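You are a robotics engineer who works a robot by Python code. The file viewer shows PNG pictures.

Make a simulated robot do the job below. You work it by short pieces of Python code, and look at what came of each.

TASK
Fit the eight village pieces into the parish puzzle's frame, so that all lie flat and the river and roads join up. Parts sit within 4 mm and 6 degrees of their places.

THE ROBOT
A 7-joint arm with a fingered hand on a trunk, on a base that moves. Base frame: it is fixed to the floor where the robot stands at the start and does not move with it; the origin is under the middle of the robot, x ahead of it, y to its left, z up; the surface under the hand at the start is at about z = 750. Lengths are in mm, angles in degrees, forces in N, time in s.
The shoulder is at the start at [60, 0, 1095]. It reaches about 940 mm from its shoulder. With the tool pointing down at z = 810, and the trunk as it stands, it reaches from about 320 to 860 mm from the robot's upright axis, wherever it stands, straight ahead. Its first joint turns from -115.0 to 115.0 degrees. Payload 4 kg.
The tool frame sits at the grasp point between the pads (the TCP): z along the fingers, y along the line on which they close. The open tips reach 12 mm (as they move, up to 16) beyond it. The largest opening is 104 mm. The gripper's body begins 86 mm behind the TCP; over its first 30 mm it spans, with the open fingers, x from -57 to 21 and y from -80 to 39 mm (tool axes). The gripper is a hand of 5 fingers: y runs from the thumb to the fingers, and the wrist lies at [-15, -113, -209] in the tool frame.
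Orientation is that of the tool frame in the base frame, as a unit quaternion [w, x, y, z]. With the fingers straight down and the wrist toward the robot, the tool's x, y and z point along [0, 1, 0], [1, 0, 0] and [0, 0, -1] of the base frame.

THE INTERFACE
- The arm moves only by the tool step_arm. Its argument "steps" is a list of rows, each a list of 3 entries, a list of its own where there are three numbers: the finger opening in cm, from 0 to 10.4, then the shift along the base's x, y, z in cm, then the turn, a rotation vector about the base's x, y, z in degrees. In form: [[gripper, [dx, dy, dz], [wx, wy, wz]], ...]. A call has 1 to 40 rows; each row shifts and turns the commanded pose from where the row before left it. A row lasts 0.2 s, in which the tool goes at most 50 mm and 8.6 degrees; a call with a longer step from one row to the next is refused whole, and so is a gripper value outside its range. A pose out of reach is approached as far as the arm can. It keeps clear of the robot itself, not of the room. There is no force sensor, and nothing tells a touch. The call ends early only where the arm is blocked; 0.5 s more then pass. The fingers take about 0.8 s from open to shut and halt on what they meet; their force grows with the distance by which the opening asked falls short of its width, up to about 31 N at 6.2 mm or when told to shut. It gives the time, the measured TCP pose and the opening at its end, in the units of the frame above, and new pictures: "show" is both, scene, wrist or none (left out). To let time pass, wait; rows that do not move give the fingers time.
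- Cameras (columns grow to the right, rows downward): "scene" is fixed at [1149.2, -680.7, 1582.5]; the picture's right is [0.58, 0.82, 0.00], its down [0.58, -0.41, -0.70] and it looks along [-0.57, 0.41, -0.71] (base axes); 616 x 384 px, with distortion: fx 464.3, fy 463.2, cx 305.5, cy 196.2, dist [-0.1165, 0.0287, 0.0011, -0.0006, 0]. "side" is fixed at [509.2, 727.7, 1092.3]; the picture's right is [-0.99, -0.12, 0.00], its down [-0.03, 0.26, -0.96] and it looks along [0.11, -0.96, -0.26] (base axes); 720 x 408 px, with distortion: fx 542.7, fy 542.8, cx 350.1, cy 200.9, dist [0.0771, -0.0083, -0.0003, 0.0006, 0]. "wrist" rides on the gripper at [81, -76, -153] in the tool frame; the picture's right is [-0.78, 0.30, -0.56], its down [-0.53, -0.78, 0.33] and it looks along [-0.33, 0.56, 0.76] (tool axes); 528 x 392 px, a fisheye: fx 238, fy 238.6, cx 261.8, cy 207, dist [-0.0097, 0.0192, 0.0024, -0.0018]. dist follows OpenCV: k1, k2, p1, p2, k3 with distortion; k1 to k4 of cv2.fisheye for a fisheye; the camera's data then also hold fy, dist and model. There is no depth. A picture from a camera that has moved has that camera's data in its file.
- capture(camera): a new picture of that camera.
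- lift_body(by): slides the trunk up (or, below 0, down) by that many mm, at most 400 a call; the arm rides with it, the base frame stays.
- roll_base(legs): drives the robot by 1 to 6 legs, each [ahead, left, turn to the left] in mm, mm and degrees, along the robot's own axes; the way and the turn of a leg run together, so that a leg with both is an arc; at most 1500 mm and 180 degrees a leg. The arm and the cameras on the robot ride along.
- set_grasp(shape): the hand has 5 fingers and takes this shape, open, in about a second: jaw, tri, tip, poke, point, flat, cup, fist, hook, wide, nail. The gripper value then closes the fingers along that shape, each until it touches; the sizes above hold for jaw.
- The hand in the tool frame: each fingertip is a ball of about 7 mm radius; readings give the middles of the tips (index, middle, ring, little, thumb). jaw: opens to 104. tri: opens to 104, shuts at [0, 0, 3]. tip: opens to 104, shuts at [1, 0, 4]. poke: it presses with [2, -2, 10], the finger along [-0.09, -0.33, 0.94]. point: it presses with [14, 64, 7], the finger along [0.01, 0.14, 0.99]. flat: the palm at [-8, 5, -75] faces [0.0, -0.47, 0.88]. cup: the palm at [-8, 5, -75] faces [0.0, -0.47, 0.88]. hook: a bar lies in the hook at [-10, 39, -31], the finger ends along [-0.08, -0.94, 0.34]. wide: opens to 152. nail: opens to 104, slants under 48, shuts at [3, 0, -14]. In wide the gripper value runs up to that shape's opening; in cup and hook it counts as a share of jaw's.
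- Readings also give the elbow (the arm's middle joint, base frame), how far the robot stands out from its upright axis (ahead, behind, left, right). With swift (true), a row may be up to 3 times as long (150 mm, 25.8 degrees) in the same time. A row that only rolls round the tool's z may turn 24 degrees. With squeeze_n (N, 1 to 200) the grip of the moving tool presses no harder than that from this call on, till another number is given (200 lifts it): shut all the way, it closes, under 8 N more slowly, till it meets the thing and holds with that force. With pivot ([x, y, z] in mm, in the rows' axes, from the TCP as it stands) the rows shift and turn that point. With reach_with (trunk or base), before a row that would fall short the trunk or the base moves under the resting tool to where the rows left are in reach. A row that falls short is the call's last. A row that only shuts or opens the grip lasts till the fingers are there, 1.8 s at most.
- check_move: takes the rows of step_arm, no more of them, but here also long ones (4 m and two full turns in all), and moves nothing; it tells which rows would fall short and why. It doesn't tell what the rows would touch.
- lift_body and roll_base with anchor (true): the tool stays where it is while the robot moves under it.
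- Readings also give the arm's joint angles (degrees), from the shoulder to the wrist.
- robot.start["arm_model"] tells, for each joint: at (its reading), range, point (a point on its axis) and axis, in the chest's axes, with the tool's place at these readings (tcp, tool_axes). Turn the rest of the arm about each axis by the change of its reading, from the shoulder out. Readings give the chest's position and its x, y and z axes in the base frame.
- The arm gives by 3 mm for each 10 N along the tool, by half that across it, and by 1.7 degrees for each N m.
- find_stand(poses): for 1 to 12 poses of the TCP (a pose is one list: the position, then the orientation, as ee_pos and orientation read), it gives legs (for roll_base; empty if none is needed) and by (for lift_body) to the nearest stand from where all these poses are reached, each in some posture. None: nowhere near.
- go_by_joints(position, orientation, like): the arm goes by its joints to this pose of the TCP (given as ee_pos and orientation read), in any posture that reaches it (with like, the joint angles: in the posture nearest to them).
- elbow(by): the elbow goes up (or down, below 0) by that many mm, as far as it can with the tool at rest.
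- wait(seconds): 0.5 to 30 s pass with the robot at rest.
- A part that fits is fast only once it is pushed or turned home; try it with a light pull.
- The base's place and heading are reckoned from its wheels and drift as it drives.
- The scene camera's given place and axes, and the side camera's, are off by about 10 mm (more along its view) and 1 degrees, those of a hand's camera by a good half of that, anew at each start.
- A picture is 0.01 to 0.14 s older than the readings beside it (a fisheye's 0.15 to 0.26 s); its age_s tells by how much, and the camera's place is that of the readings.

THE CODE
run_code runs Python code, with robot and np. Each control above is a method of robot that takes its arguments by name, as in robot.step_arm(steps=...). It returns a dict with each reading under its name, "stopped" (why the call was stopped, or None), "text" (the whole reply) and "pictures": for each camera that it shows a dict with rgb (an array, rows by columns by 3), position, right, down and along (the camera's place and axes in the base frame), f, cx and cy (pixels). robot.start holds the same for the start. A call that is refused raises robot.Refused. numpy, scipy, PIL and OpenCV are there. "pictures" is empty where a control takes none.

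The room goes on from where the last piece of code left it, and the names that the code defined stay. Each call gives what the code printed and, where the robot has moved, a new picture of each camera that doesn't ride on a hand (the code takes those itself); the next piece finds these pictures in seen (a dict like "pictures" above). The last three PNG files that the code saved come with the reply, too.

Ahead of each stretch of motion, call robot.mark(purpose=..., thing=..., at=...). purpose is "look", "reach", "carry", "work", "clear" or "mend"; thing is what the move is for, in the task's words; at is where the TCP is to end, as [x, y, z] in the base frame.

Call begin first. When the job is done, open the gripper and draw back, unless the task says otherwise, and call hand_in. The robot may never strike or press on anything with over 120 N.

Request:
begin()

```text
The code runs in /workdir/runs/start0.
time: 0.0
ee_pos: [350.0, -361.7, 1026.4]
orientation: [0.0, 0.707, 0.707, 0.0]
width: 103.6
shape: jaw
fingertips: [[5.5, 58.7, 3.1], [-10.9, 58.9, 3.9], [-27.7, 59.2, 0.1], [-42.5, 57.1, -19.0], [0.0, -59.0, 1.4]]
joint angles: [68.4, 20.1, 4.2, 102.3, 43.7, 49.2, -91.6]
elbow: [105.8, -112.5, 1425.6]
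trunk travel left (down, up): [-675.0, 315.0]
robot x, y, heading: [1.4, 0.8, 0.1]
stands out: [426.0, 276.0, 276.0, 425.0]
chest position: [0.5, -0.9, 1095.3]
chest axes: [[1.0, 0.0, -0.0006], [0.0, 1.0, 0.0005], [0.0006, -0.0005, 1.0]]
at 0 s; pictures: scene, side
```

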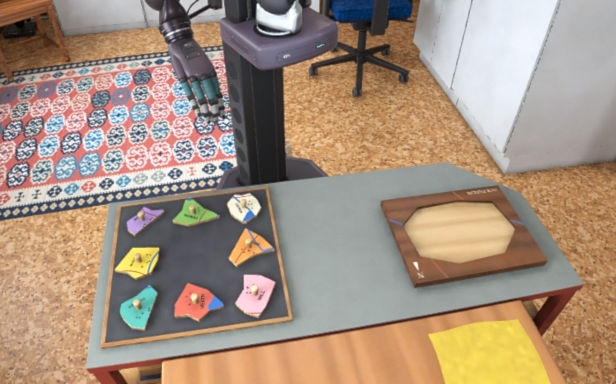

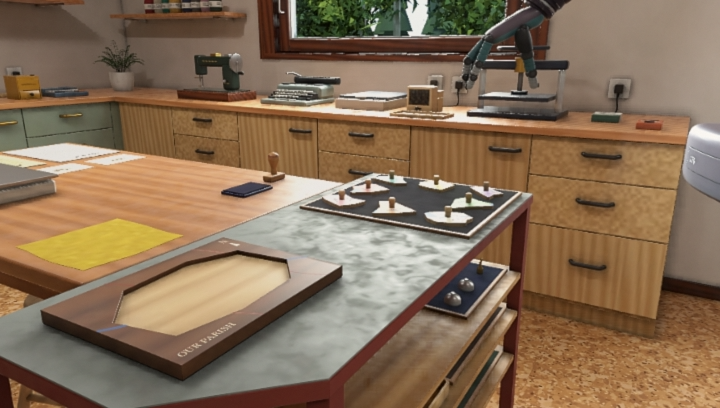

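```python
import cv2, json
from PIL import Image
print(robot.start.keys())
print(robot.start['arm_model'])
P={}
for c in ['scene','side','wrist']:
    r=robot.capture(camera=c)
    P[c]=r['pictures'][c]
    print({k:v for k,v in P[c].items() if k!='rgb'})
def save(name,img,s=1,box=None):
    if box is not None:
        img=img[box[1]:box[3],box[0]:box[2]]
    if s!=1: img=cv2.resize(img,None,fx=s,fy=s,interpolation=cv2.INTER_CUBIC)
    Image.fromarray(img).save(name)
save('a.png',P['scene']['rgb'],6,(90,175,310,360))
save('b.png',P['scene']['rgb'],6,(370,170,560,300))
save('c.png',P['wrist']['rgb'],2)
```

```text
dict_keys(['stopped', 'text', 'time', 'ee_pos', 'orientation', 'width', 'shape', 'fingertips', 'joint angles', 'elbow', 'trunk travel left (down, up)', 'robot x, y, heading', 'stands out', 'chest position', 'chest axes', 'pictures', 'arm_model'])
{'at': [68.44, 20.13, 4.24, 102.25, 43.66, 49.19, -91.58], 'range': [[-112.0, 112.0], [-18.0, 155.0], [-147.0, 147.0], [2.0, 152.0], [-164.0, 164.0], [-115.0, 115.0], [-172.0, 172.0]], 'point': [[59.4, 0.5, -99.9], [59.4, 0.6, 0.1], [72.6, -33.0, 98.8], [103.4, -111.3, 328.9], [145.6, -196.0, 269.0], [235.3, -376.1, 141.9], [277.5, -376.2, 86.1]], 'axis': [[0.0006, -0.0005, -1.0], [0.93, 0.3674, 0.0003], [0.1259, -0.3196, 0.9392], [0.902, 0.431, 0.0257], [0.3769, -0.7568, -0.534], [0.798, -0.0274, 0.602], [0.6022, -0.0003, -0.7983]], 'slides': [False, False, False, False, False, False, False], 'tcp': [348.9, -361.2, -67.2], 'tool_axes': [[0.0, 1.0, -0.0004], [1.0, 0.0, 0.0005], [0.0005, -0.0004, -1.0]]}
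{'position': array([1149.2, -680.7, 1582.5]), 'right': array([0.5793, 0.8151, 0.    ]), 'down': array([ 0.5816, -0.4133, -0.7006]), 'along': array([-0.5711,  0.4058, -0.7136]), 'f': 464.3, 'cx': 305.5, 'cy': 196.2, 'fy': 463.2, 'dist': array([-0.1165,  0.0287,  0.0011, -0.0006,  0.    ]), 'model': 'radial', 'age_s': 0.116}
{'position': array([ 509.2,  727.7, 1092.3]), 'right': array([-0.9933, -0.1156,  0.    ]), 'down': array([-0.0304,  0.2614, -0.9648]), 'along': array([ 0.1115, -0.9583, -0.2631]), 'f': 542.7, 'cx': 350.1, 'cy': 200.9, 'fy': 542.8, 'dist': array([ 0.0771, -0.0083, -0.0003,  0.0006,  0.    ]), 'model': 'radial', 'age_s': 0.093}
{'position': array([ 274.6, -281.6, 1179.2]), 'right': array([ 0.2963, -0.7764,  0.5563]), 'down': array([-0.7777, -0.5343, -0.3314]), 'along': array([ 0.5545, -0.3344, -0.762 ]), 'f': 238.0, 'cx': 261.8, 'cy': 207.0, 'fy': 238.6, 'dist': array([-0.0097,  0.0192,  0.0024, -0.0018]), 'model': 'fisheye', 'age_s': 0.217}
at 0 s; pictures: a.png, b.png, c.png
```

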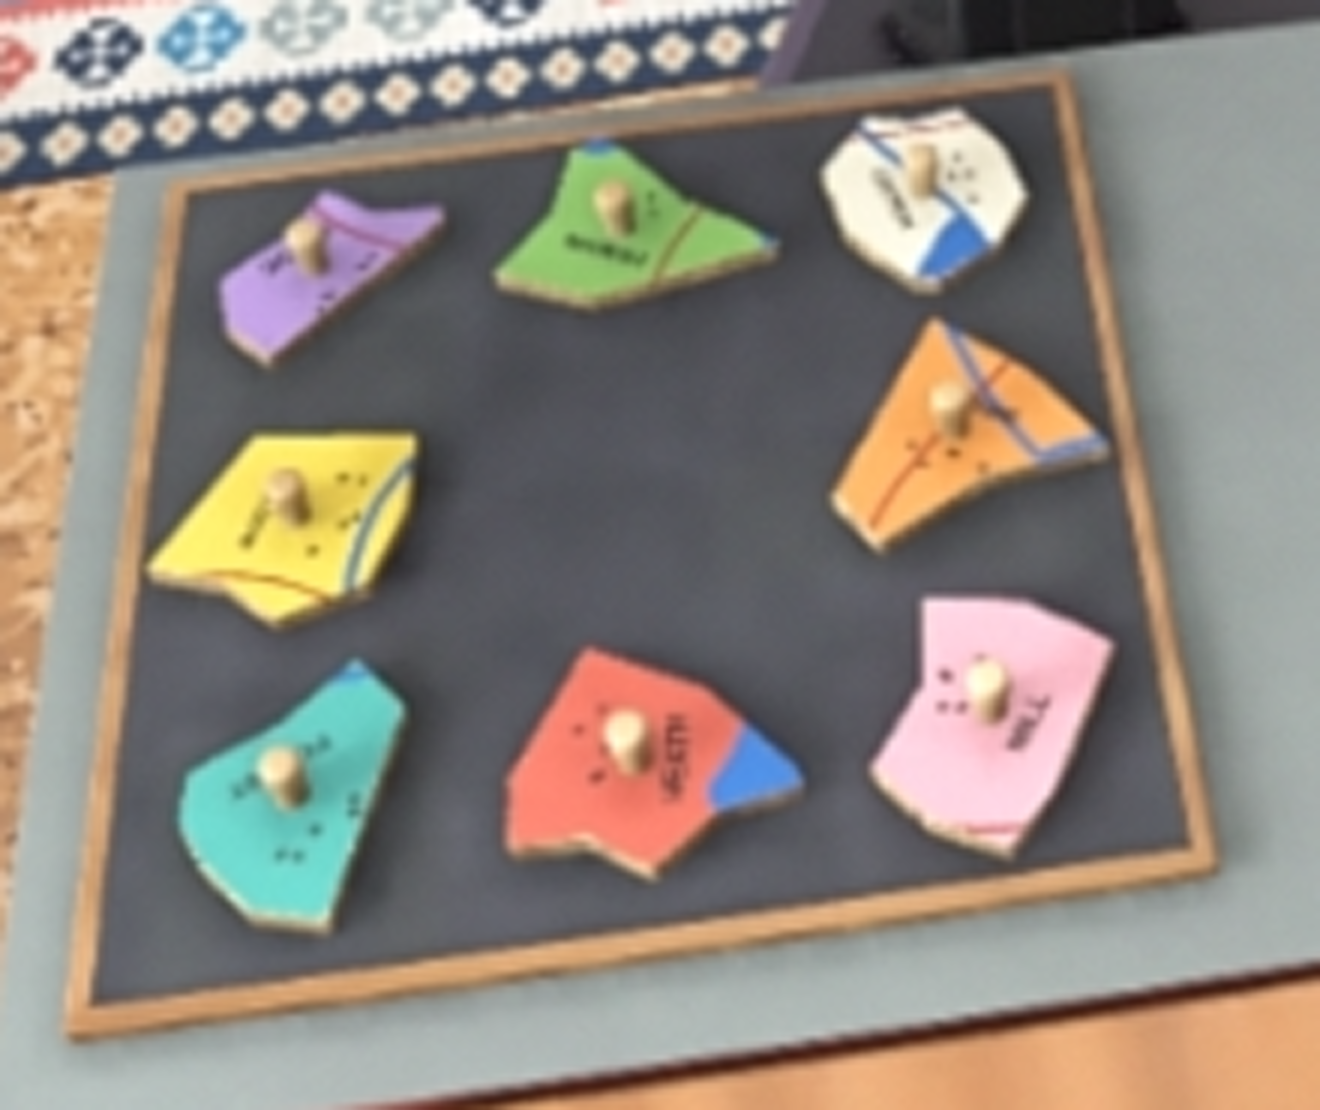

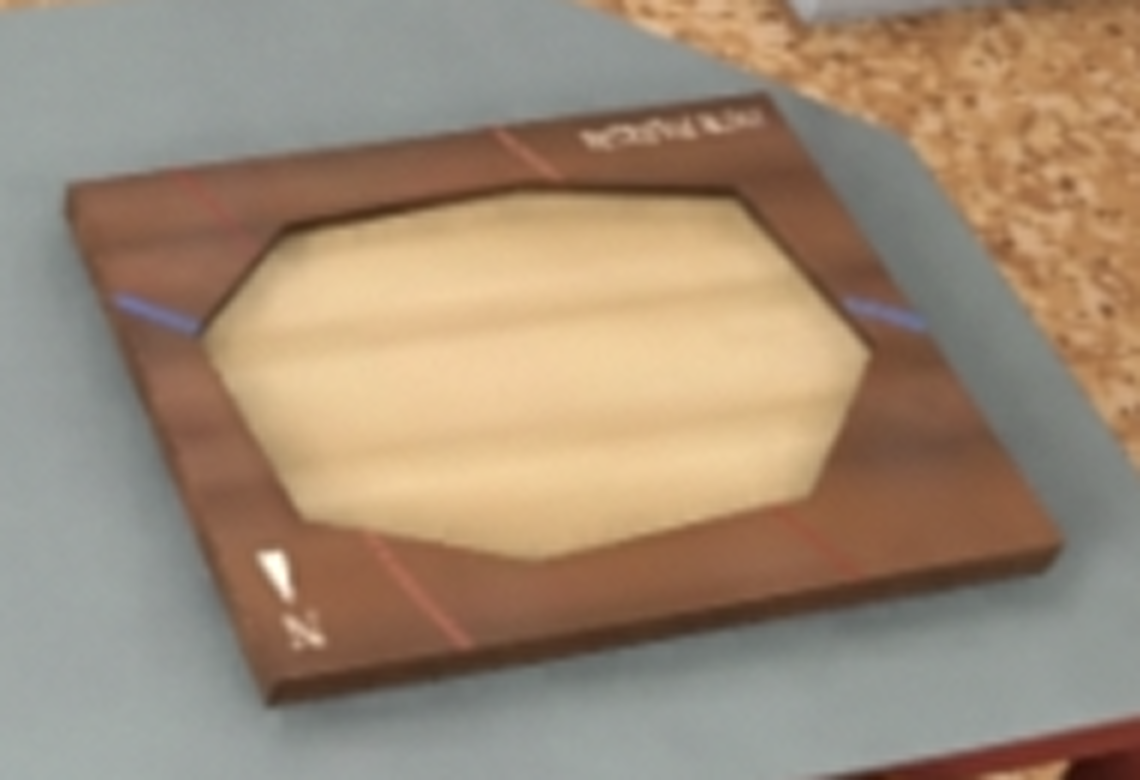

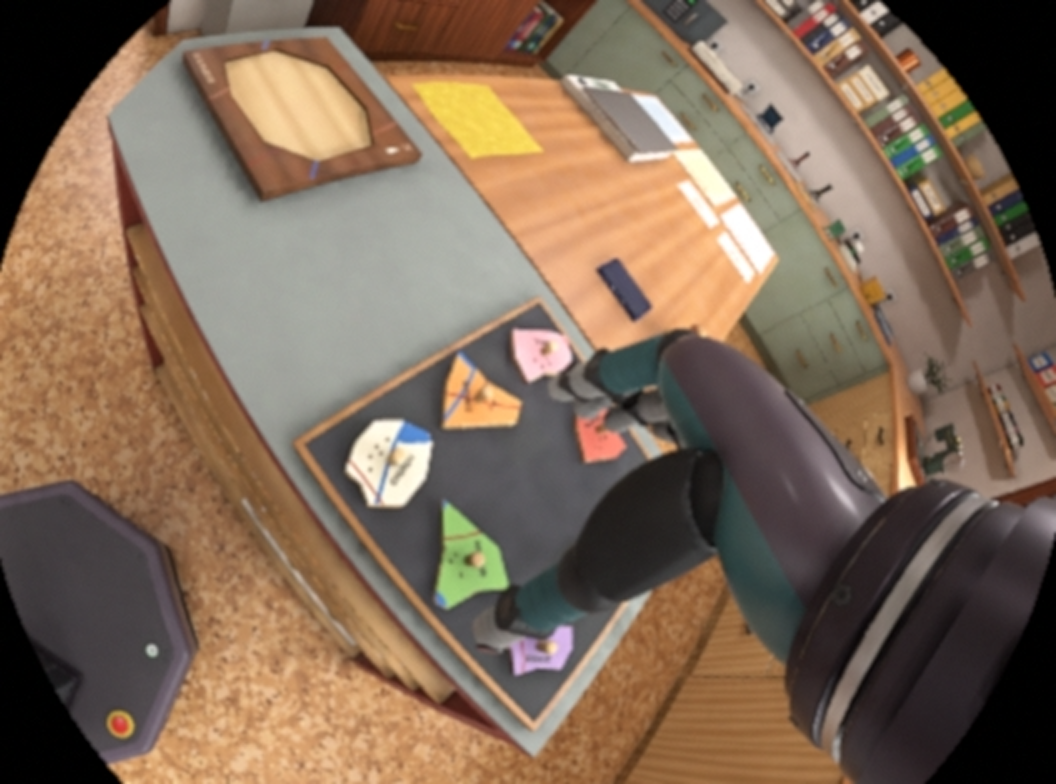

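```python
from scipy.spatial.transform import Rotation as Rot
def grab(c,n=6):
    ps=[robot.capture(camera=c)['pictures'][c] for _ in range(n)]
    p=dict(ps[-1]); p['rgb']=np.clip(np.mean([q['rgb'].astype(float) for q in ps],0)+.5,0,255).astype(np.uint8)
    return p
def camR(p):
    R=np.array([p['right'],p['down'],p['along']],float)
    u,s,vt=np.linalg.svd(R); return u@vt
def proj(p,X):
    X=np.asarray(X,float); sh=X.shape[:-1]; X=X.reshape(-1,3)
    c=(X-p['position'])@camR(p).T
    d=p['dist']
    if p['model']=='fisheye':
        r=np.hypot(c[:,0],c[:,1]); th=np.arctan2(r,c[:,2])
        td=th*(1+d[0]*th**2+d[1]*th**4+d[2]*th**6+d[3]*th**8)
        x=td*c[:,0]/np.maximum(r,1e-9); y=td*c[:,1]/np.maximum(r,1e-9)
    else:
        a=c[:,0]/c[:,2]; b=c[:,1]/c[:,2]; r2=a*a+b*b
        k=1+d[0]*r2+d[1]*r2**2+d[4]*r2**3
        x=a*k+2*d[2]*a*b+d[3]*(r2+2*a*a); y=b*k+d[2]*(r2+2*b*b)+2*d[3]*a*b
    return np.stack([p['f']*x+p['cx'],p['fy']*y+p['cy']],-1).reshape(sh+(2,))
def ray(p,uv):
    uv=np.asarray(uv,float).reshape(-1,2)
    x=(uv[:,0]-p['cx'])/p['f']; y=(uv[:,1]-p['cy'])/p['fy']; d=p['dist']
    if p['model']=='fisheye':
        td=np.hypot(x,y); th=td.copy()
        for _ in range(20):
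            th=th-(th*(1+d[0]*th**2+d[1]*th**4+d[2]*th**6+d[3]*th**8)-td)/(1+3*d[0]*th**2+5*d[1]*th**4+7*d[2]*th**6+9*d[3]*th**8)
        c=np.stack([np.sin(th)*x/np.maximum(td,1e-9),np.sin(th)*y/np.maximum(td,1e-9),np.cos(th)],-1)
    else:
        a=x.copy();b=y.copy()
        for _ in range(30):
            r2=a*a+b*b;k=1+d[0]*r2+d[1]*r2**2+d[4]*r2**3
            a=(x-2*d[2]*a*b-d[3]*(r2+2*a*a))/k; b=(y-d[2]*(r2+2*b*b)-2*d[3]*a*b)/k
        c=np.stack([a,b,np.ones_like(a)],-1); c/=np.linalg.norm(c,axis=1,keepdims=True)
    return c@camR(p)
def onz(p,uv,z):
    r=ray(p,uv); t=(z-p['position'][2])/r[:,2]
    return p['position']+r*t[:,None]
def ortho(p,z,xr,yr,s=3):
    # picture: up = +x, left = +y
    xs=xr[1]-(np.arange(int((xr[1]-xr[0])*s)))/s; ys=yr[1]-(np.arange(int((yr[1]-yr[0])*s)))/s
    XX,YY=np.meshgrid(xs,ys,indexing='ij')
    uv=proj(p,np.stack([XX,YY,np.full_like(XX,z)],-1)).astype(np.float32)
    return cv2.remap(p['rgb'],uv[...,0],uv[...,1],cv2.INTER_CUBIC)
def grid(img,xr,yr,s,step=50):
    img=img.copy()
    for x in range(int(np.ceil(xr[0]/step)*step),int(xr[1]),step):
        v=int((xr[1]-x)*s); cv2.line(img,(0,v),(10,v),(255,255,255),1); cv2.putText(img,str(x),(12,v+4),0,.4,(255,255,255),1)
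    for y in range(int(np.ceil(yr[0]/step)*step),int(yr[1]),step):
        u=int((yr[1]-y)*s); cv2.line(img,(u,0),(u,10),(255,255,255),1); cv2.putText(img,str(y),(u-12,22),0,.4,(255,255,255),1)
    return img
for c in P: P[c]=grab(c,10)
P0={k:dict(v) for k,v in P.items()}
xr=(200,850);yr=(-650,450)
for c in P:
    save(c+'.png',grid(ortho(P[c],760,xr,yr,1.3),xr,yr,1.3))
```

```text
at 0 s; pictures: scene.png, side.png, wrist.png
```

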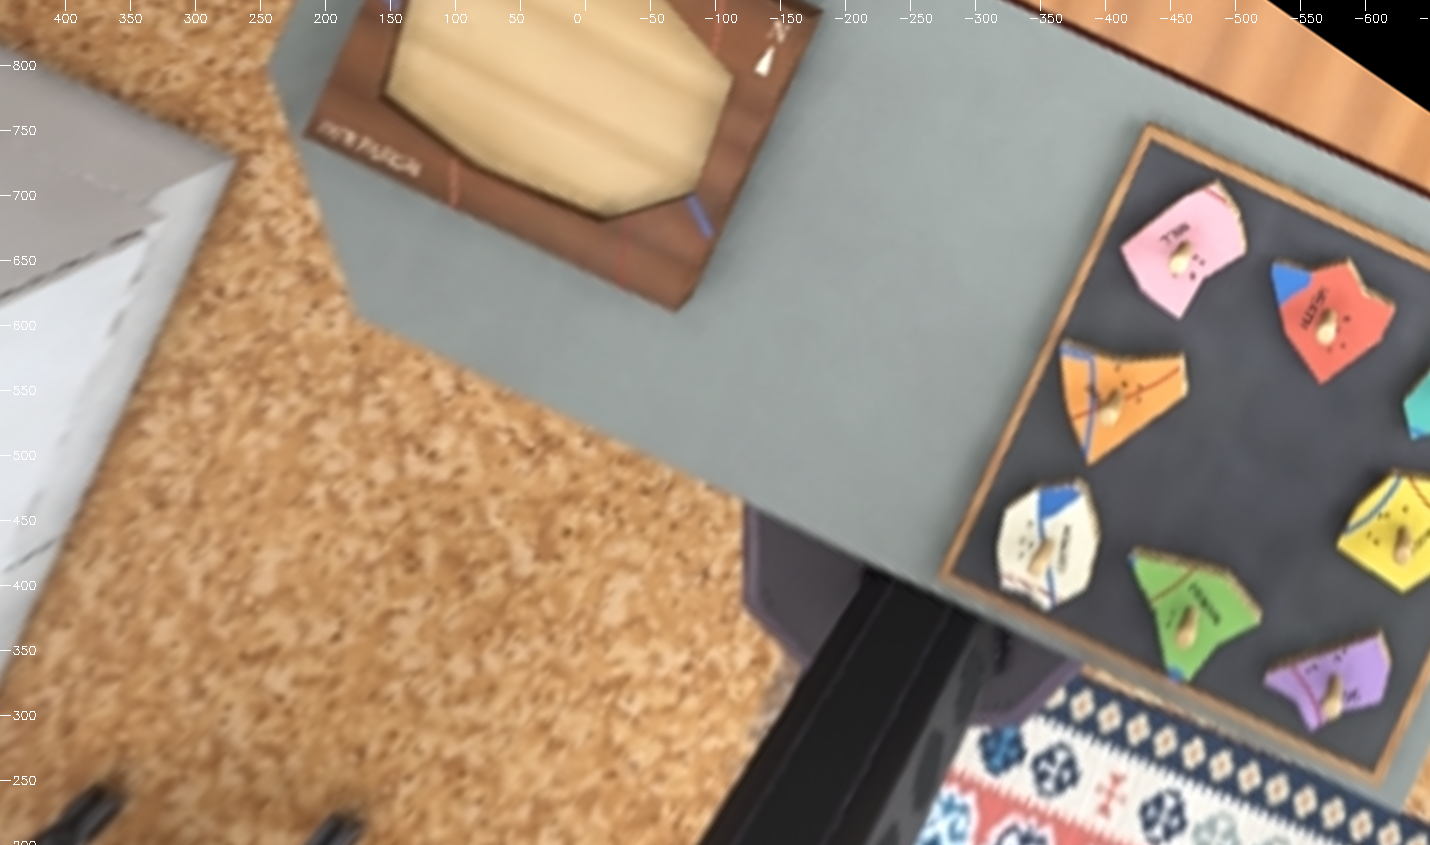

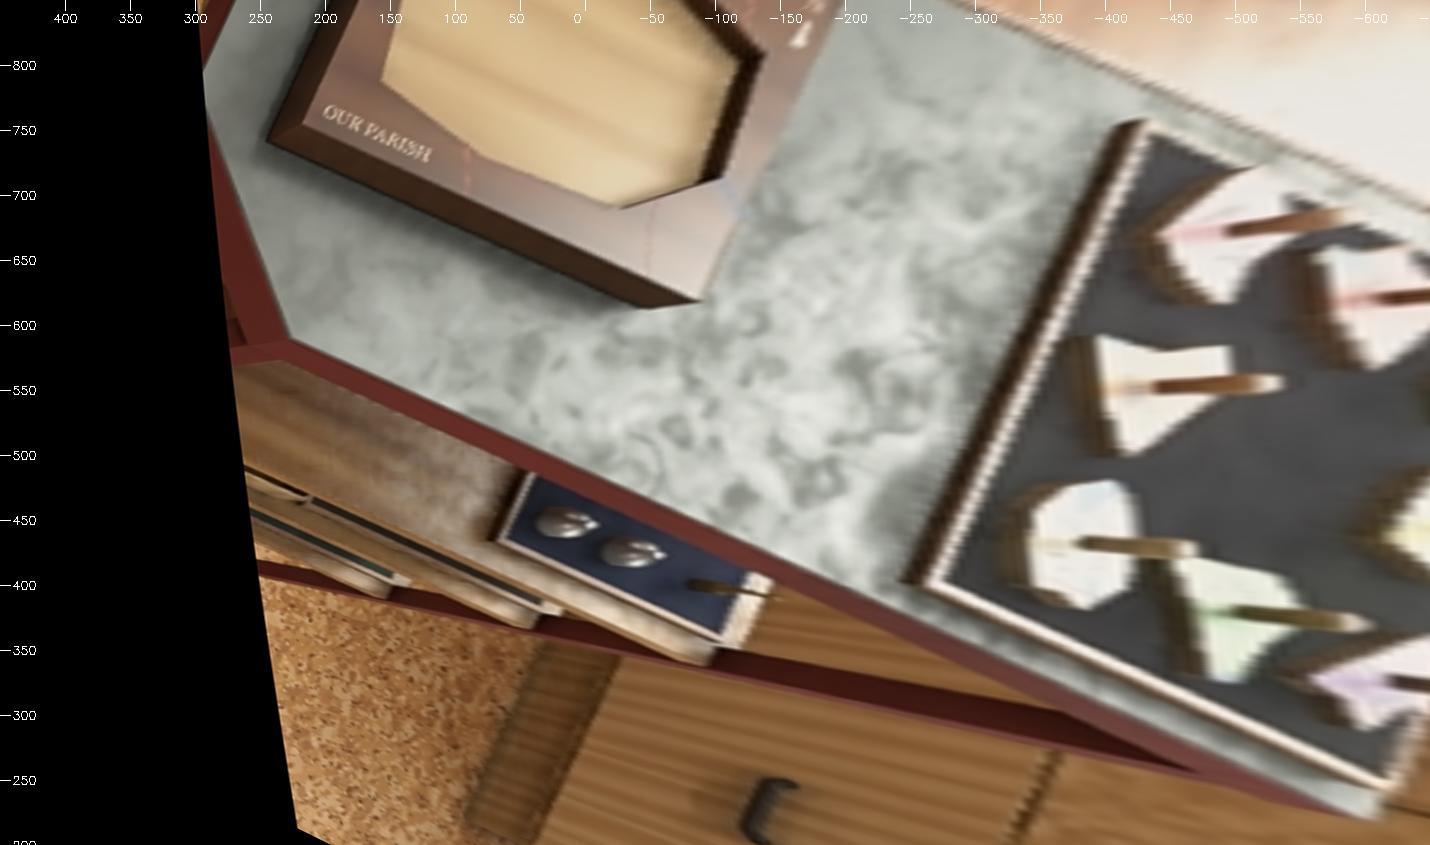

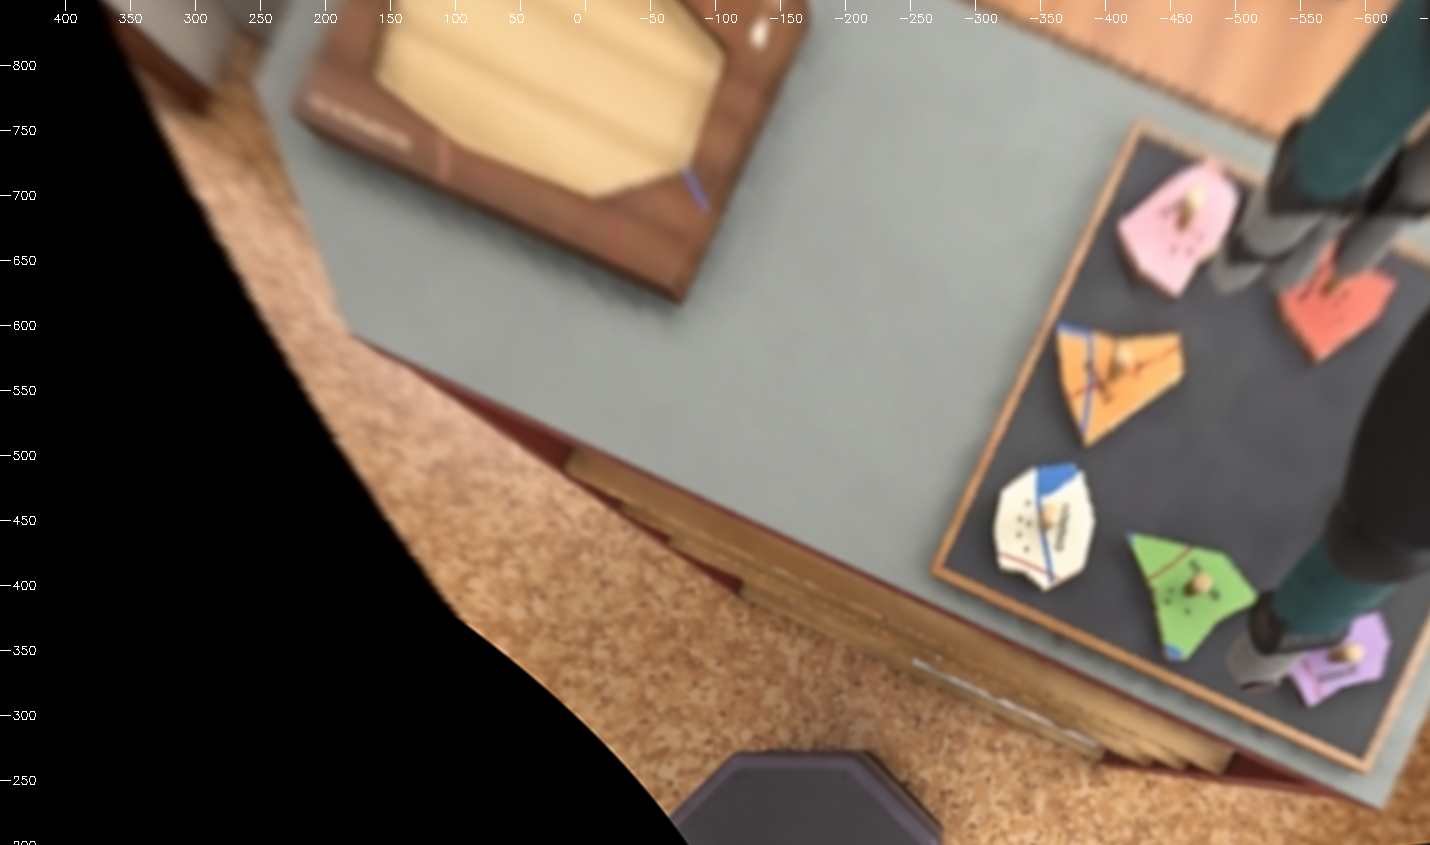

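```python
xr=(240,760);yr=(-790,-260)
save('a.png',grid(ortho(P['scene'],765,xr,yr,2.6),xr,yr,2.6))
xr=(590,1000);yr=(-210,240)
save('b.png',grid(ortho(P['scene'],765,xr,yr,2.6),xr,yr,2.6))
save('c.png',P['side']['rgb'],5,(290,160,540,250))
```

```text
at 0 s; pictures: a.png, b.png, c.png
```

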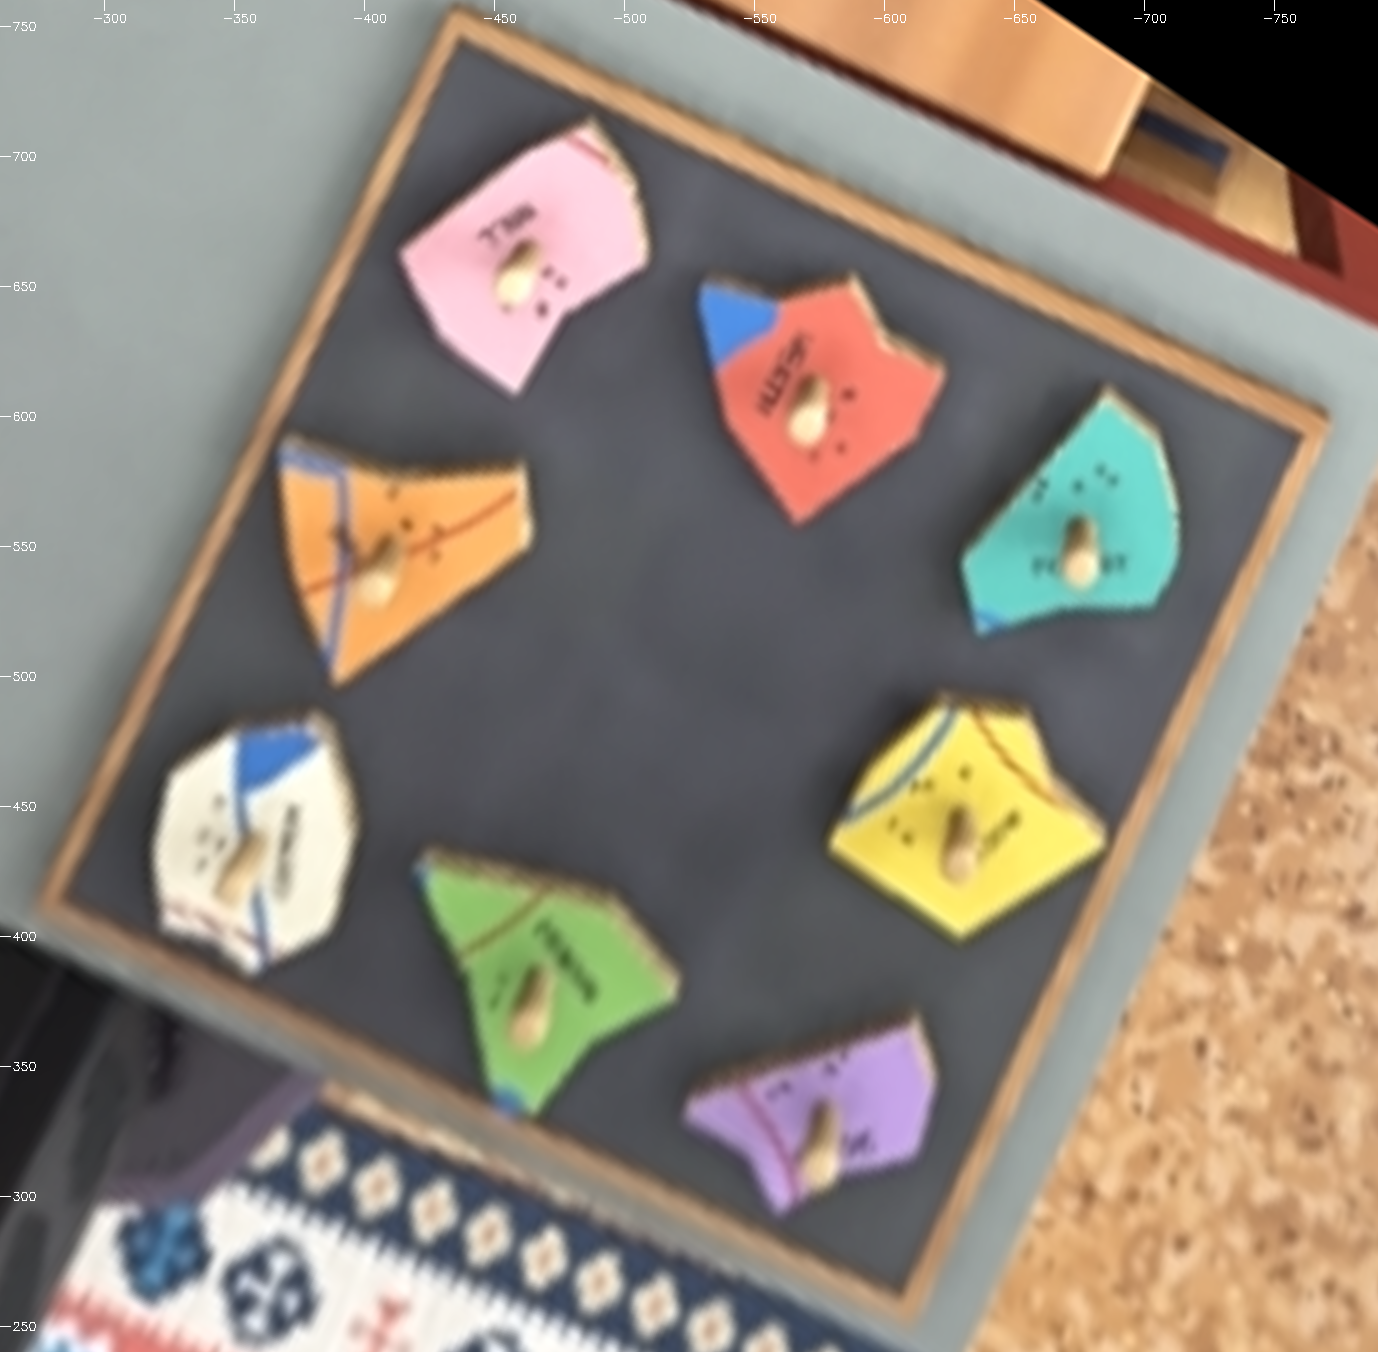

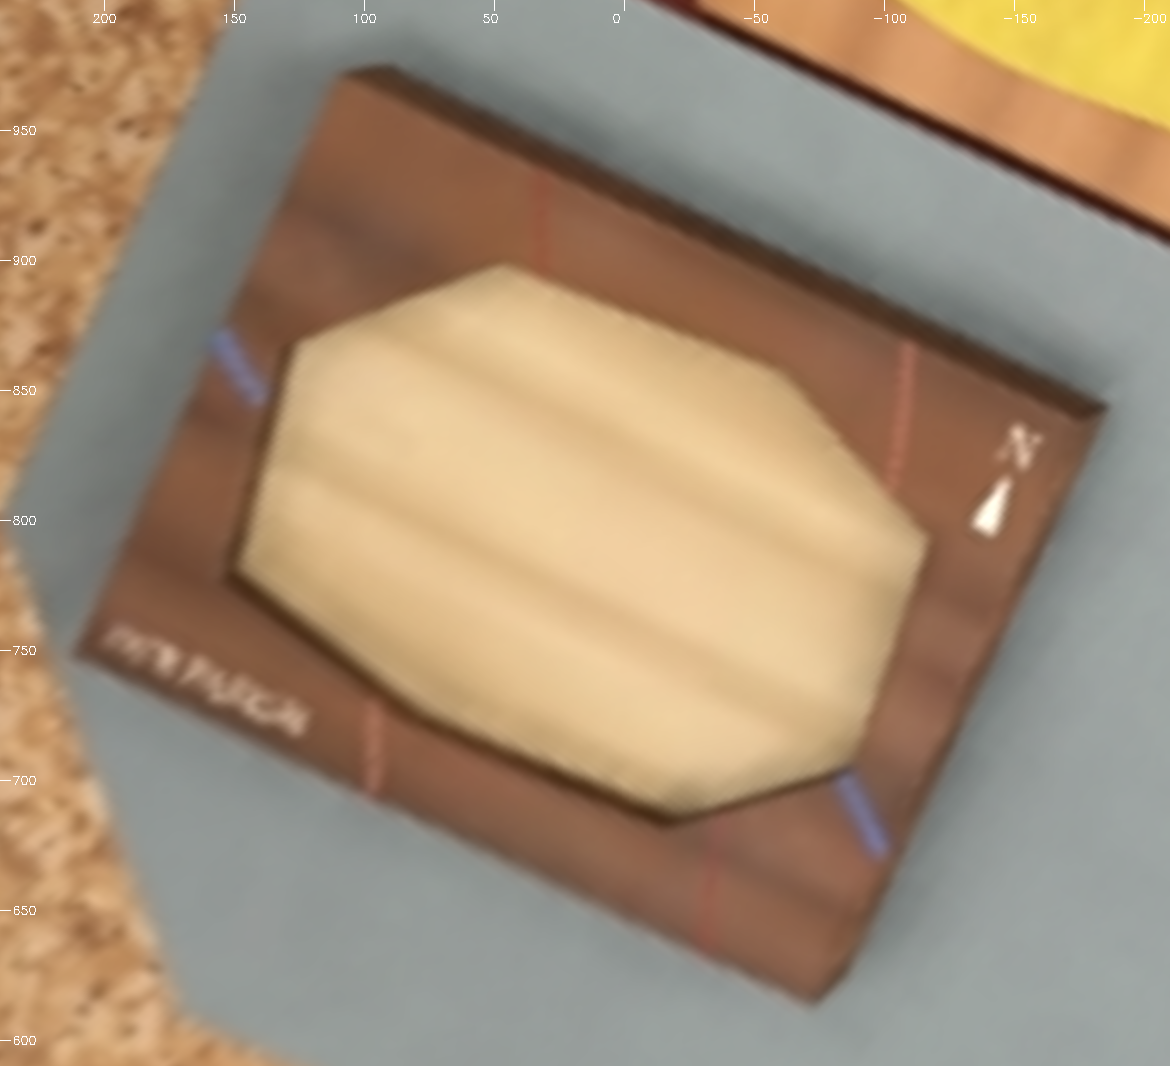

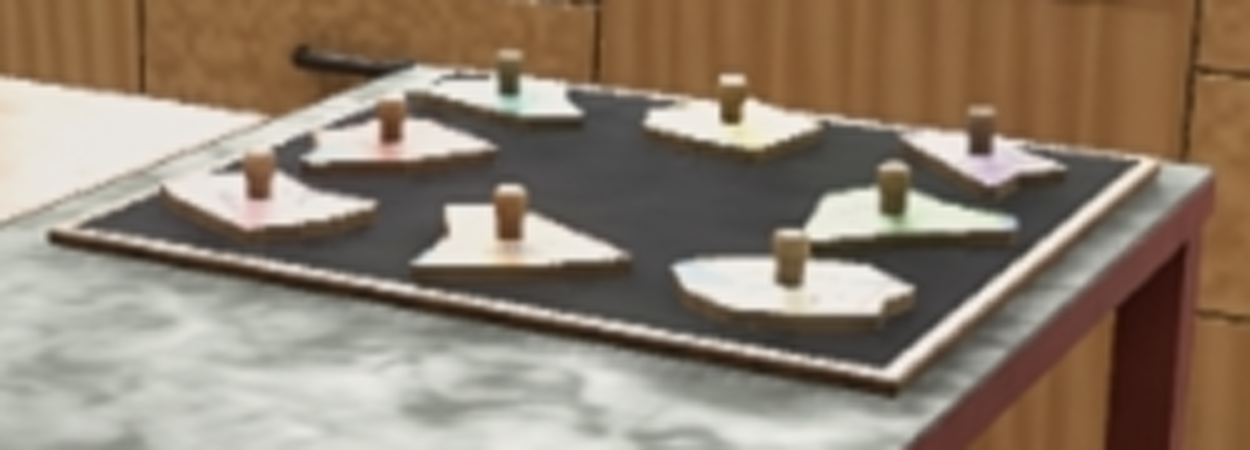

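```python
from scipy.signal import fftconvolve
from scipy import ndimage as ndi
pp={'pink':[(399,255),(520,160),(583,128),(625,185),(642,264),(563,316),(517,395),(440,337)],
'red':[(700,287),(775,294),(850,282),(880,343),(942,377),(916,437),(798,525),(727,427)],
'teal':[(1105,398),(1152,440),(1176,530),(1156,605),(1060,610),(978,636),(962,562),(1030,485)],
'orange':[(279,447),(385,481),(518,470),(529,544),(335,688),(295,580)],
'white':[(238,733),(312,722),(352,820),(330,932),(255,974),(215,943),(163,930),(153,840),(170,775)],
'green':[(416,865),(520,890),(608,908),(675,997),(595,1045),(530,1117),(490,1108),(465,975)],
'yellow':[(942,703),(1023,715),(1050,790),(1104,843),(960,940),(828,848),(880,765)],
'purple':[(685,1108),(910,1025),(932,1080),(915,1157),(840,1175),(780,1215),(745,1148)]}
kn={'pink':(524,256),'red':(814,390),'teal':(1080,530),'orange':(388,555),'white':(249,848),'green':(537,982),'yellow':(960,820),'purple':(824,1118)}
a2w=lambda q:np.stack([760-np.array(q,float)[...,1]/2.6,-260-np.array(q,float)[...,0]/2.6],-1)
b2w=lambda q:np.stack([1000-np.array(q,float)[...,1]/2.6,240-np.array(q,float)[...,0]/2.6],-1)
poly={k:a2w(v) for k,v in pp.items()}; knob={k:a2w(v) for k,v in kn.items()}
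pocket=b2w([(505,263),(780,371),(930,538),(853,765),(668,827),(405,712),(225,575),(291,345)])
def area(q): return .5*abs(np.sum(q[:,0]*np.roll(q[:,1],-1)-q[:,1]*np.roll(q[:,0],-1)))
print(area(pocket),sum(area(q) for q in poly.values()))
def R2(a): a=np.radians(a); return np.array([[np.cos(a),-np.sin(a)],[np.sin(a),np.cos(a)]])
O=np.array([660,-140.]);N=(260,310)
def rast(q,shape,o):
    m=np.zeros(shape,np.uint8); cv2.fillPoly(m,[np.round((q-o)[:,::-1]*16).astype(np.int32)],1,shift=4); return m
angs=np.arange(0,360,3)
T={}
for k in poly:
    T[k]=[]
    for a in angs:
        m=rast((poly[k]-knob[k])@R2(a).T,(151,151),np.array([-75,-75.]))
        er=cv2.erode(m,np.ones((3,3),np.uint8))
        ring=cv2.dilate(m,cv2.getStructuringElement(cv2.MORPH_ELLIPSE,(7,7)))-m
        T[k].append((ring-2.0*er).astype(np.float32))
def cands(occ,k):
    o=cv2.copyMakeBorder(occ.astype(np.float32),75,75,75,75,cv2.BORDER_CONSTANT,value=1)
    best=[]
    for a,t in zip(angs,T[k]):
        s=cv2.matchTemplate(o,t,cv2.TM_CCORR); i=np.unravel_index(s.argmax(),s.shape); best.append((s[i],a,np.array(i)+O))
    best.sort(key=lambda b:-b[0]); return best
occ=1-rast(pocket,N,O); sol={}
for it in range(8):
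    res={k:cands(occ,k)[0] for k in poly if k not in sol}
    print({k:(int(v[0]),v[1]) for k,v in res.items()})
    k='yellow' if it==0 else max(res,key=lambda k:res[k][0])
    if it==0:
        # yellow's 111 deg corner in the SW corner
        c=[b for b in cands(occ,k) if np.linalg.norm((poly[k][4]-knob[k])@R2(b[1]).T+b[2]-pocket[6])<8]; res[k]=c[0]
    sol[k]=res[k][1:]; occ=np.maximum(occ,rast((poly[k]-knob[k])@R2(sol[k][0]).T+sol[k][1],N,O))
print(sol)
def compose(sol,s=3):
    xr=(590,1000);yr=(-210,240)
    img=ortho(P0['scene'],765,xr,yr,s)
    xs=xr[1]-np.arange(img.shape[0])/s; ys=yr[1]-np.arange(img.shape[1])/s
    G=np.stack(np.meshgrid(xs,ys,indexing='ij'),-1)
    for k,(a,t) in sol.items():
        src=(G-t)@R2(a)+knob[k]
        uv=proj(P0['scene'],np.concatenate([src,np.full(src.shape[:2]+(1,),765.)],-1)).astype(np.float32)
        w=cv2.remap(P0['scene']['rgb'],uv[...,0],uv[...,1],cv2.INTER_CUBIC)
        q=(poly[k]-knob[k])@R2(a).T+t
        m=np.zeros(img.shape[:2],np.uint8); cv2.fillPoly(m,[np.round(np.stack([(yr[1]-q[:,1])*s,(xr[1]-q[:,0])*s],-1)).astype(np.int32)],1)
        img[m>0]=w[m>0]
    return img
save('a.png',compose(sol))
```

```text
39181.65680473373 39584.61538461535
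{'pink': (300, np.int64(39)), 'red': (308, np.int64(213)), 'teal': (355, np.int64(201)), 'orange': (401, np.int64(219)), 'white': (261, np.int64(174)), 'green': (356, np.int64(33)), 'yellow': (401, np.int64(288)), 'purple': (326, np.int64(54))}
{'pink': (424, np.int64(120)), 'red': (309, np.int64(213)), 'teal': (501, np.int64(333)), 'orange': (456, np.int64(165)), 'white': (259, np.int64(351)), 'green': (355, np.int64(33)), 'purple': (324, np.int64(231))}
{'pink': (424, np.int64(120)), 'red': (308, np.int64(213)), 'orange': (397, np.int64(33)), 'white': (259, np.int64(351)), 'green': (346, np.int64(210)), 'purple': (417, np.int64(321))}
{'red': (312, np.int64(342)), 'orange': (398, np.int64(33)), 'white': (304, np.int64(309)), 'green': (535, np.int64(210)), 'purple': (416, np.int64(321))}
{'red': (335, np.int64(33)), 'orange': (643, np.int64(33)), 'white': (305, np.int64(309)), 'purple': (417, np.int64(321))}
{'red': (518, np.int64(93)), 'white': (304, np.int64(309)), 'purple': (417, np.int64(321))}
{'white': (293, np.int64(21)), 'purple': (536, np.int64(318))}
{'white': (144, np.int64(249))}
{'yellow': (np.int64(288), array([793., 110.])), 'teal': (np.int64(333), array([856.,  84.])), 'pink': (np.int64(120), array([741.,  46.])), 'green': (np.int64(210), array([720., -28.])), 'orange': (np.int64(33), array([760., -77.])), 'red': (np.int64(93), array([817., -46.])), 'purple': (np.int64(318), array([862.,  12.])), 'white': (np.int64(249), array([805.,  30.]))}
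at 0 s; pictures: a.png
```

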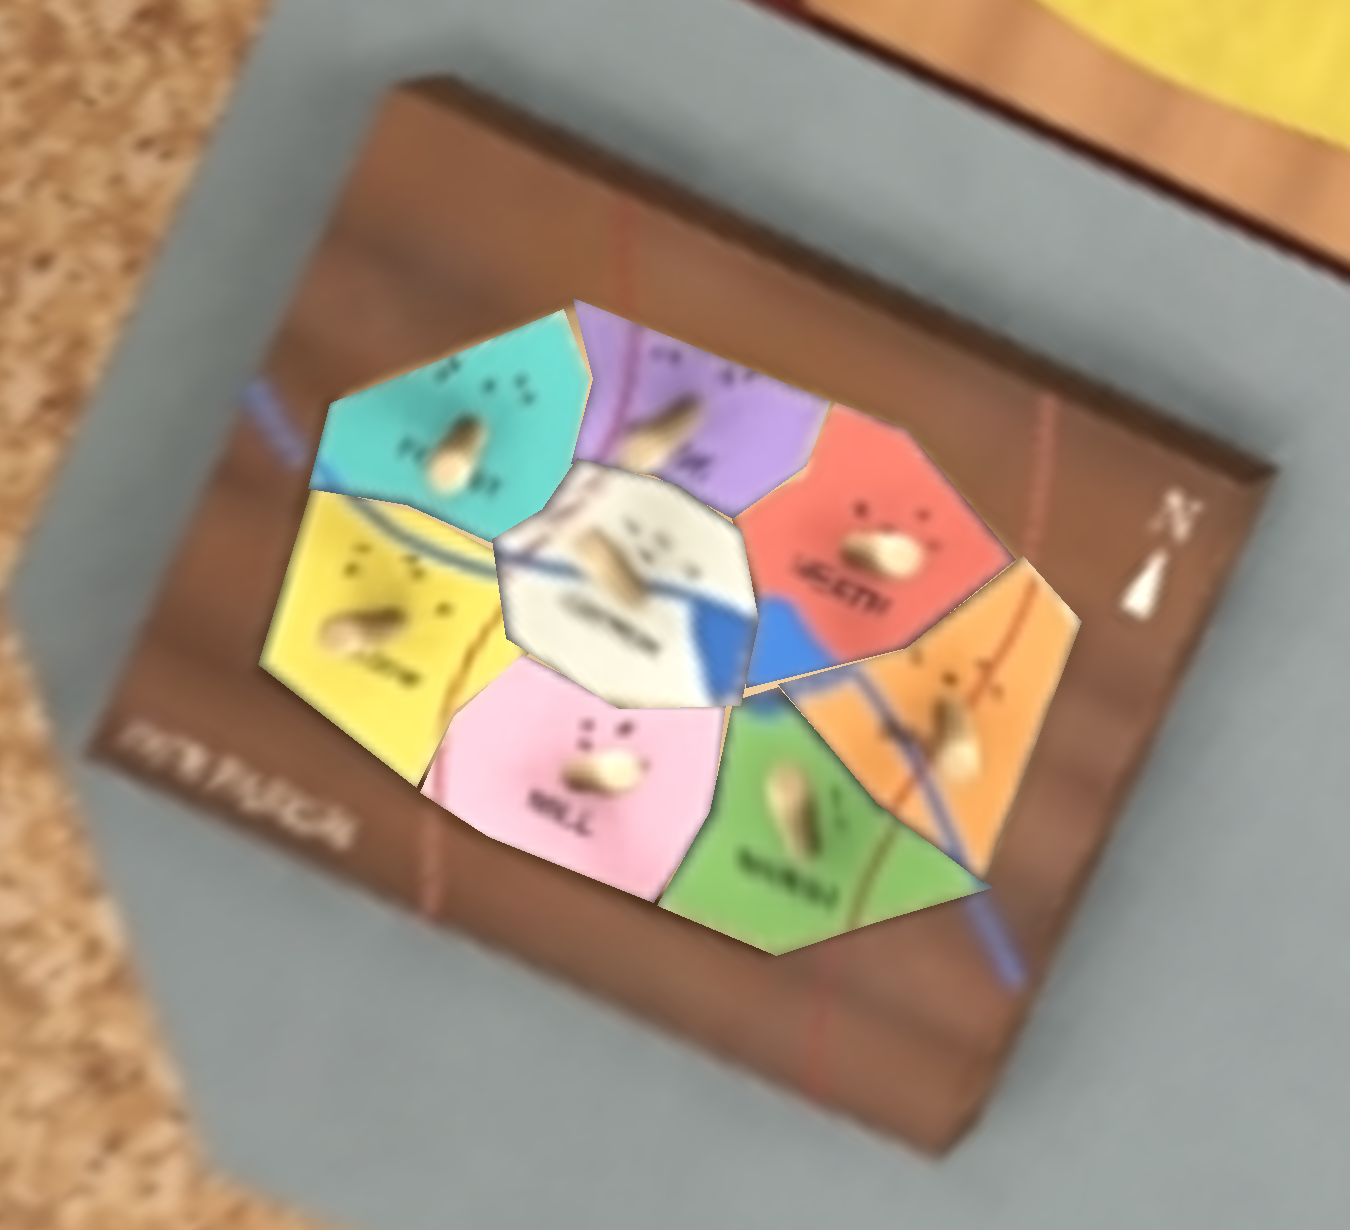

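```python
R0=np.array([[0,1,0],[1,0,0],[0,0,-1.]]).T
def Rz(a): return Rot.from_euler('z',a,degrees=True).as_matrix()
def Rt(psi): return Rz(psi)@R0
def quat(R): q=Rot.from_matrix(R).as_quat(); return [q[3],q[0],q[1],q[2]]
rot={k:((v[0]+180)%360-180) for k,v in sol.items()}; tgt={k:v[1] for k,v in sol.items()}
print(rot,knob)
def tob(p,psi,B): # emulate stand B=(x,y,heading)
    q=R2(-B[2])@(np.array(p[:2])-B[:2]); return np.array([q[0],q[1],p[2]]),psi-B[2]
def longrows(way,p0,psi0,g=3):
    rows=[]
    for p,psi in way:
        n=int(max(1,np.ceil(abs(psi-psi0)/100)))
        for i in range(n): rows.append([g,list((np.array(p)-p0)/10/n),[0,0,float(psi-psi0)/n]])
        p0=np.array(p);psi0=psi
    return rows
B=np.array([125,-35,-24.5])
p0=np.array(robot.start['ee_pos'])
k='white'
p,psi=tob([*knob[k],783],30,B); q,psi2=tob([*tgt[k],783],30+rot[k],B)
r=robot.check_move(steps=longrows([(p+[0,0,80],psi),(p,psi),(p+[0,0,60],psi),(q+[0,0,60],psi2),(q,psi2)],p0,0))
print(r)
import inspect
print([m for m in dir(robot) if not m.startswith('_')])
```

```text
{'yellow': np.int64(-72), 'teal': np.int64(-27), 'pink': np.int64(120), 'green': np.int64(-150), 'orange': np.int64(33), 'red': np.int64(93), 'purple': np.int64(-42), 'white': np.int64(-111)} {'pink': array([ 661.53846154, -461.53846154]), 'red': array([ 610.        , -573.07692308]), 'teal': array([ 556.15384615, -675.38461538]), 'orange': array([ 546.53846154, -409.23076923]), 'white': array([ 433.84615385, -355.76923077]), 'green': array([ 382.30769231, -466.53846154]), 'yellow': array([ 444.61538462, -629.23076923]), 'purple': array([ 330.        , -576.92307692])}
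{'stopped': None, 'text': 'every row is in reach\nfingertips at the last pose, as now bent (base frame): [[628.0, 296.0, 781.0], [615.0, 286.0, 780.0], [601.0, 276.0, 784.0], [587.0, 270.0, 803.0], [559.0, 390.0, 782.0]]', 'every row is in reach': '', 'fingertips at the last pose, as now bent (base frame)': [[628.0, 296.0, 781.0], [615.0, 286.0, 780.0], [601.0, 276.0, 784.0], [587.0, 270.0, 803.0], [559.0, 390.0, 782.0]], 'pictures': {}}
['Refused', 'start']
at 0 s; pictures: scene, side
```

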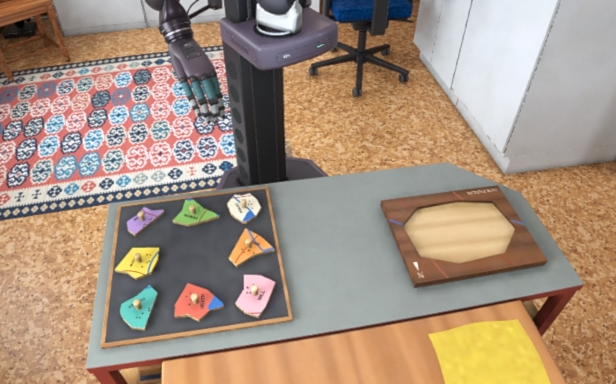

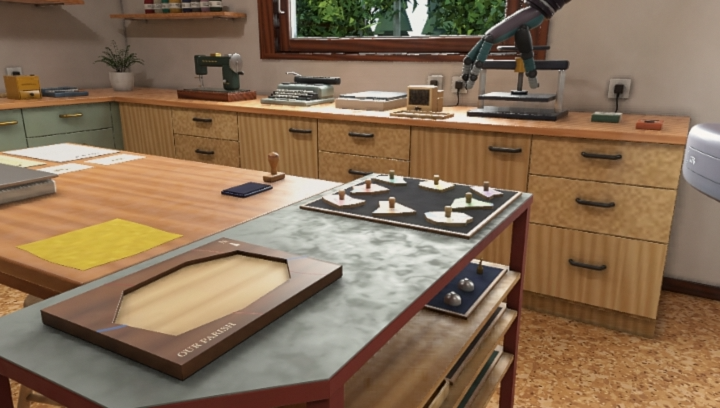

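```python
import time
def scan(B,k,psis):
    out=[]
    for ps in psis:
        p,psi=tob([*knob[k],783],ps,B); q,psi2=tob([*tgt[k],783],ps+rot[k],B)
        r=robot.check_move(steps=longrows([(p+[0,0,80],psi),(p,psi),(p+[0,0,60],psi),(q+[0,0,60],psi2),(q,psi2)],p0,0))
        out.append((ps,r['text'].startswith('every')))
        if not out[-1][1]: last=r['text']; globals()['last']=last
    return out
t=time.time()
for k in poly:
    az1=np.degrees(np.arctan2(*(knob[k]-B[:2])[::-1])); az2=np.degrees(np.arctan2(*(tgt[k]-B[:2])[::-1]))
    mid=int(round((az1+az2-rot[k])/2/10)*10)
    o=scan(B,k,range(mid-60,mid+61,20))
    print(k,int(az1),int(az2),rot[k],mid,[(a,int(b)) for a,b in o],time.time()-t)
print(last)
```

```text
pink -38 7 120 -80 [(-140, 1), (-120, 1), (-100, 1), (-80, 1), (-60, 1), (-40, 1), (-20, 1)] 2.1195178031921387
red -47 0 93 -70 [(-130, 1), (-110, 1), (-90, 1), (-70, 1), (-50, 1), (-30, 1), (-10, 1)] 4.051711082458496
teal -56 9 -27 -10 [(-70, 0), (-50, 1), (-30, 1), (-10, 1), (10, 0), (30, 0), (50, 0)] 8.43455195426941
orange -41 -3 33 -40 [(-100, 1), (-80, 1), (-60, 1), (-40, 1), (-20, 1), (0, 1), (20, 1)] 10.230798482894897
white -46 5 -111 40 [(-20, 0), (0, 1), (20, 1), (40, 1), (60, 1), (80, 1), (100, 1)] 12.999292850494385
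green -59 0 -150 50 [(-10, 1), (10, 1), (30, 1), (50, 1), (70, 1), (90, 1), (110, 1)] 15.07856559753418
yellow -61 12 -72 10 [(-50, 0), (-30, 1), (-10, 1), (10, 1), (30, 1), (50, 0), (70, 0)] 19.028773069381714
purple -69 3 -42 -10 [(-70, 0), (-50, 1), (-30, 1), (-10, 1), (10, 1), (30, 1), (50, 1)] 22.020263195037842
would fall short: row 4, 5 (row 4: joint 4 at its end (1 is at the shoulder); short by 36.0 mm and 2.0 degrees; no clear posture reaches the last pose from here; it does with the base 71.0 mm ahead and 71.0 to the left; it does with the tool turned by [22.0, -20.0, 0.0] degrees about the base axes; with reach_with the robot looks for a place from which the rows are in reach)
fingertips at the last pose, as now bent (base frame): [[659.0, 291.0, 781.0], [642.0, 289.0, 780.0], [625.0, 288.0, 784.0], [610.0, 289.0, 803.0], [648.0, 407.0, 782.0]]
at 0 s; pictures: scene, side
```

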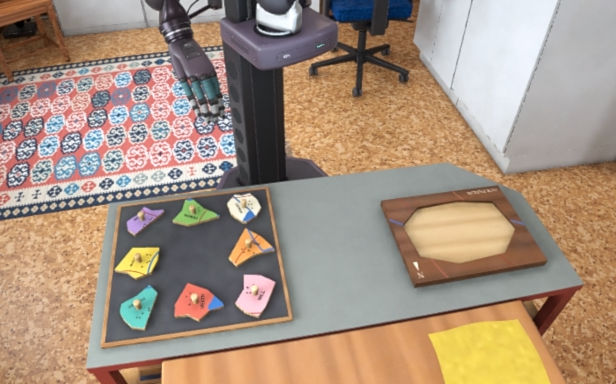

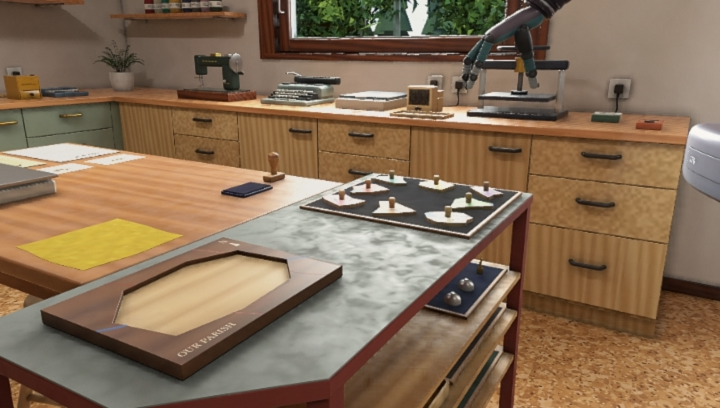

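```python
robot.mark(purpose='reach',thing='village pieces',at=[293,-510,1026])
r=robot.roll_base(legs=[[128,-8,-24.5]]) if False else None
# an arc ends at R(turn/2)*[ahead,left]*sinc: solve for the wanted end point
th=np.radians(B[2]); s=np.sin(th/2)/(th/2)
leg=R2(-B[2]/2)@B[:2]/s
print(leg)
r=robot.roll_base(legs=[[float(leg[0]),float(leg[1]),float(B[2])]])
print(r['text'])
r=robot.set_grasp(shape='tri')
print(r['text'])
W=[]
w=grab('wrist',8); W.append(w)
save('c.png',w['rgb'],2)
```

```text
[130.57261731  -7.73971091]
time: 1.9
ee_pos: [298.3, -508.2, 1026.9]
orientation: [-0.001, 0.839, 0.545, 0.0]
width: 103.6
shape: jaw
fingertips: [[5.5, 58.7, 3.1], [-10.9, 58.9, 3.9], [-27.7, 59.2, 0.1], [-42.5, 57.1, -19.0], [0.0, -59.0, 1.4]]
joint angles: [68.4, 20.2, 4.2, 102.2, 43.6, 49.2, -91.5]
elbow: [175.3, -181.0, 1422.4]
trunk travel left (down, up): [-675.0, 315.0]
robot x, y, heading: [125.1, -35.4, -23.8]
stands out: [427.0, 276.0, 276.0, 425.0]
chest position: [126.4, -36.4, 1095.6]
chest axes: [[0.9144, -0.4049, -0.0007], [0.4049, 0.9144, 0.0005], [0.0004, -0.0008, 1.0]]
time: 2.9
ee_pos: [298.3, -508.2, 1027.0]
orientation: [-0.001, 0.839, 0.545, 0.0]
width: 102.3
shape: tri
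fingertips: [[8.2, 58.4, 3.8], [-9.1, 59.2, 4.1], [-25.0, -8.4, -49.5], [-35.9, -8.9, -55.4], [0.0, -59.0, 1.4]]
joint angles: [68.4, 20.2, 4.2, 102.2, 43.6, 49.2, -91.5]
elbow: [174.5, -178.4, 1423.0]
trunk travel left (down, up): [-675.0, 315.0]
robot x, y, heading: [125.3, -35.4, -23.8]
stands out: [426.0, 276.0, 276.0, 425.0]
chest position: [126.6, -36.4, 1095.6]
chest axes: [[0.9144, -0.4049, -0.0006], [0.4049, 0.9144, 0.0005], [0.0003, -0.0007, 1.0]]
at 3 s; pictures: scene, side, c.png
```

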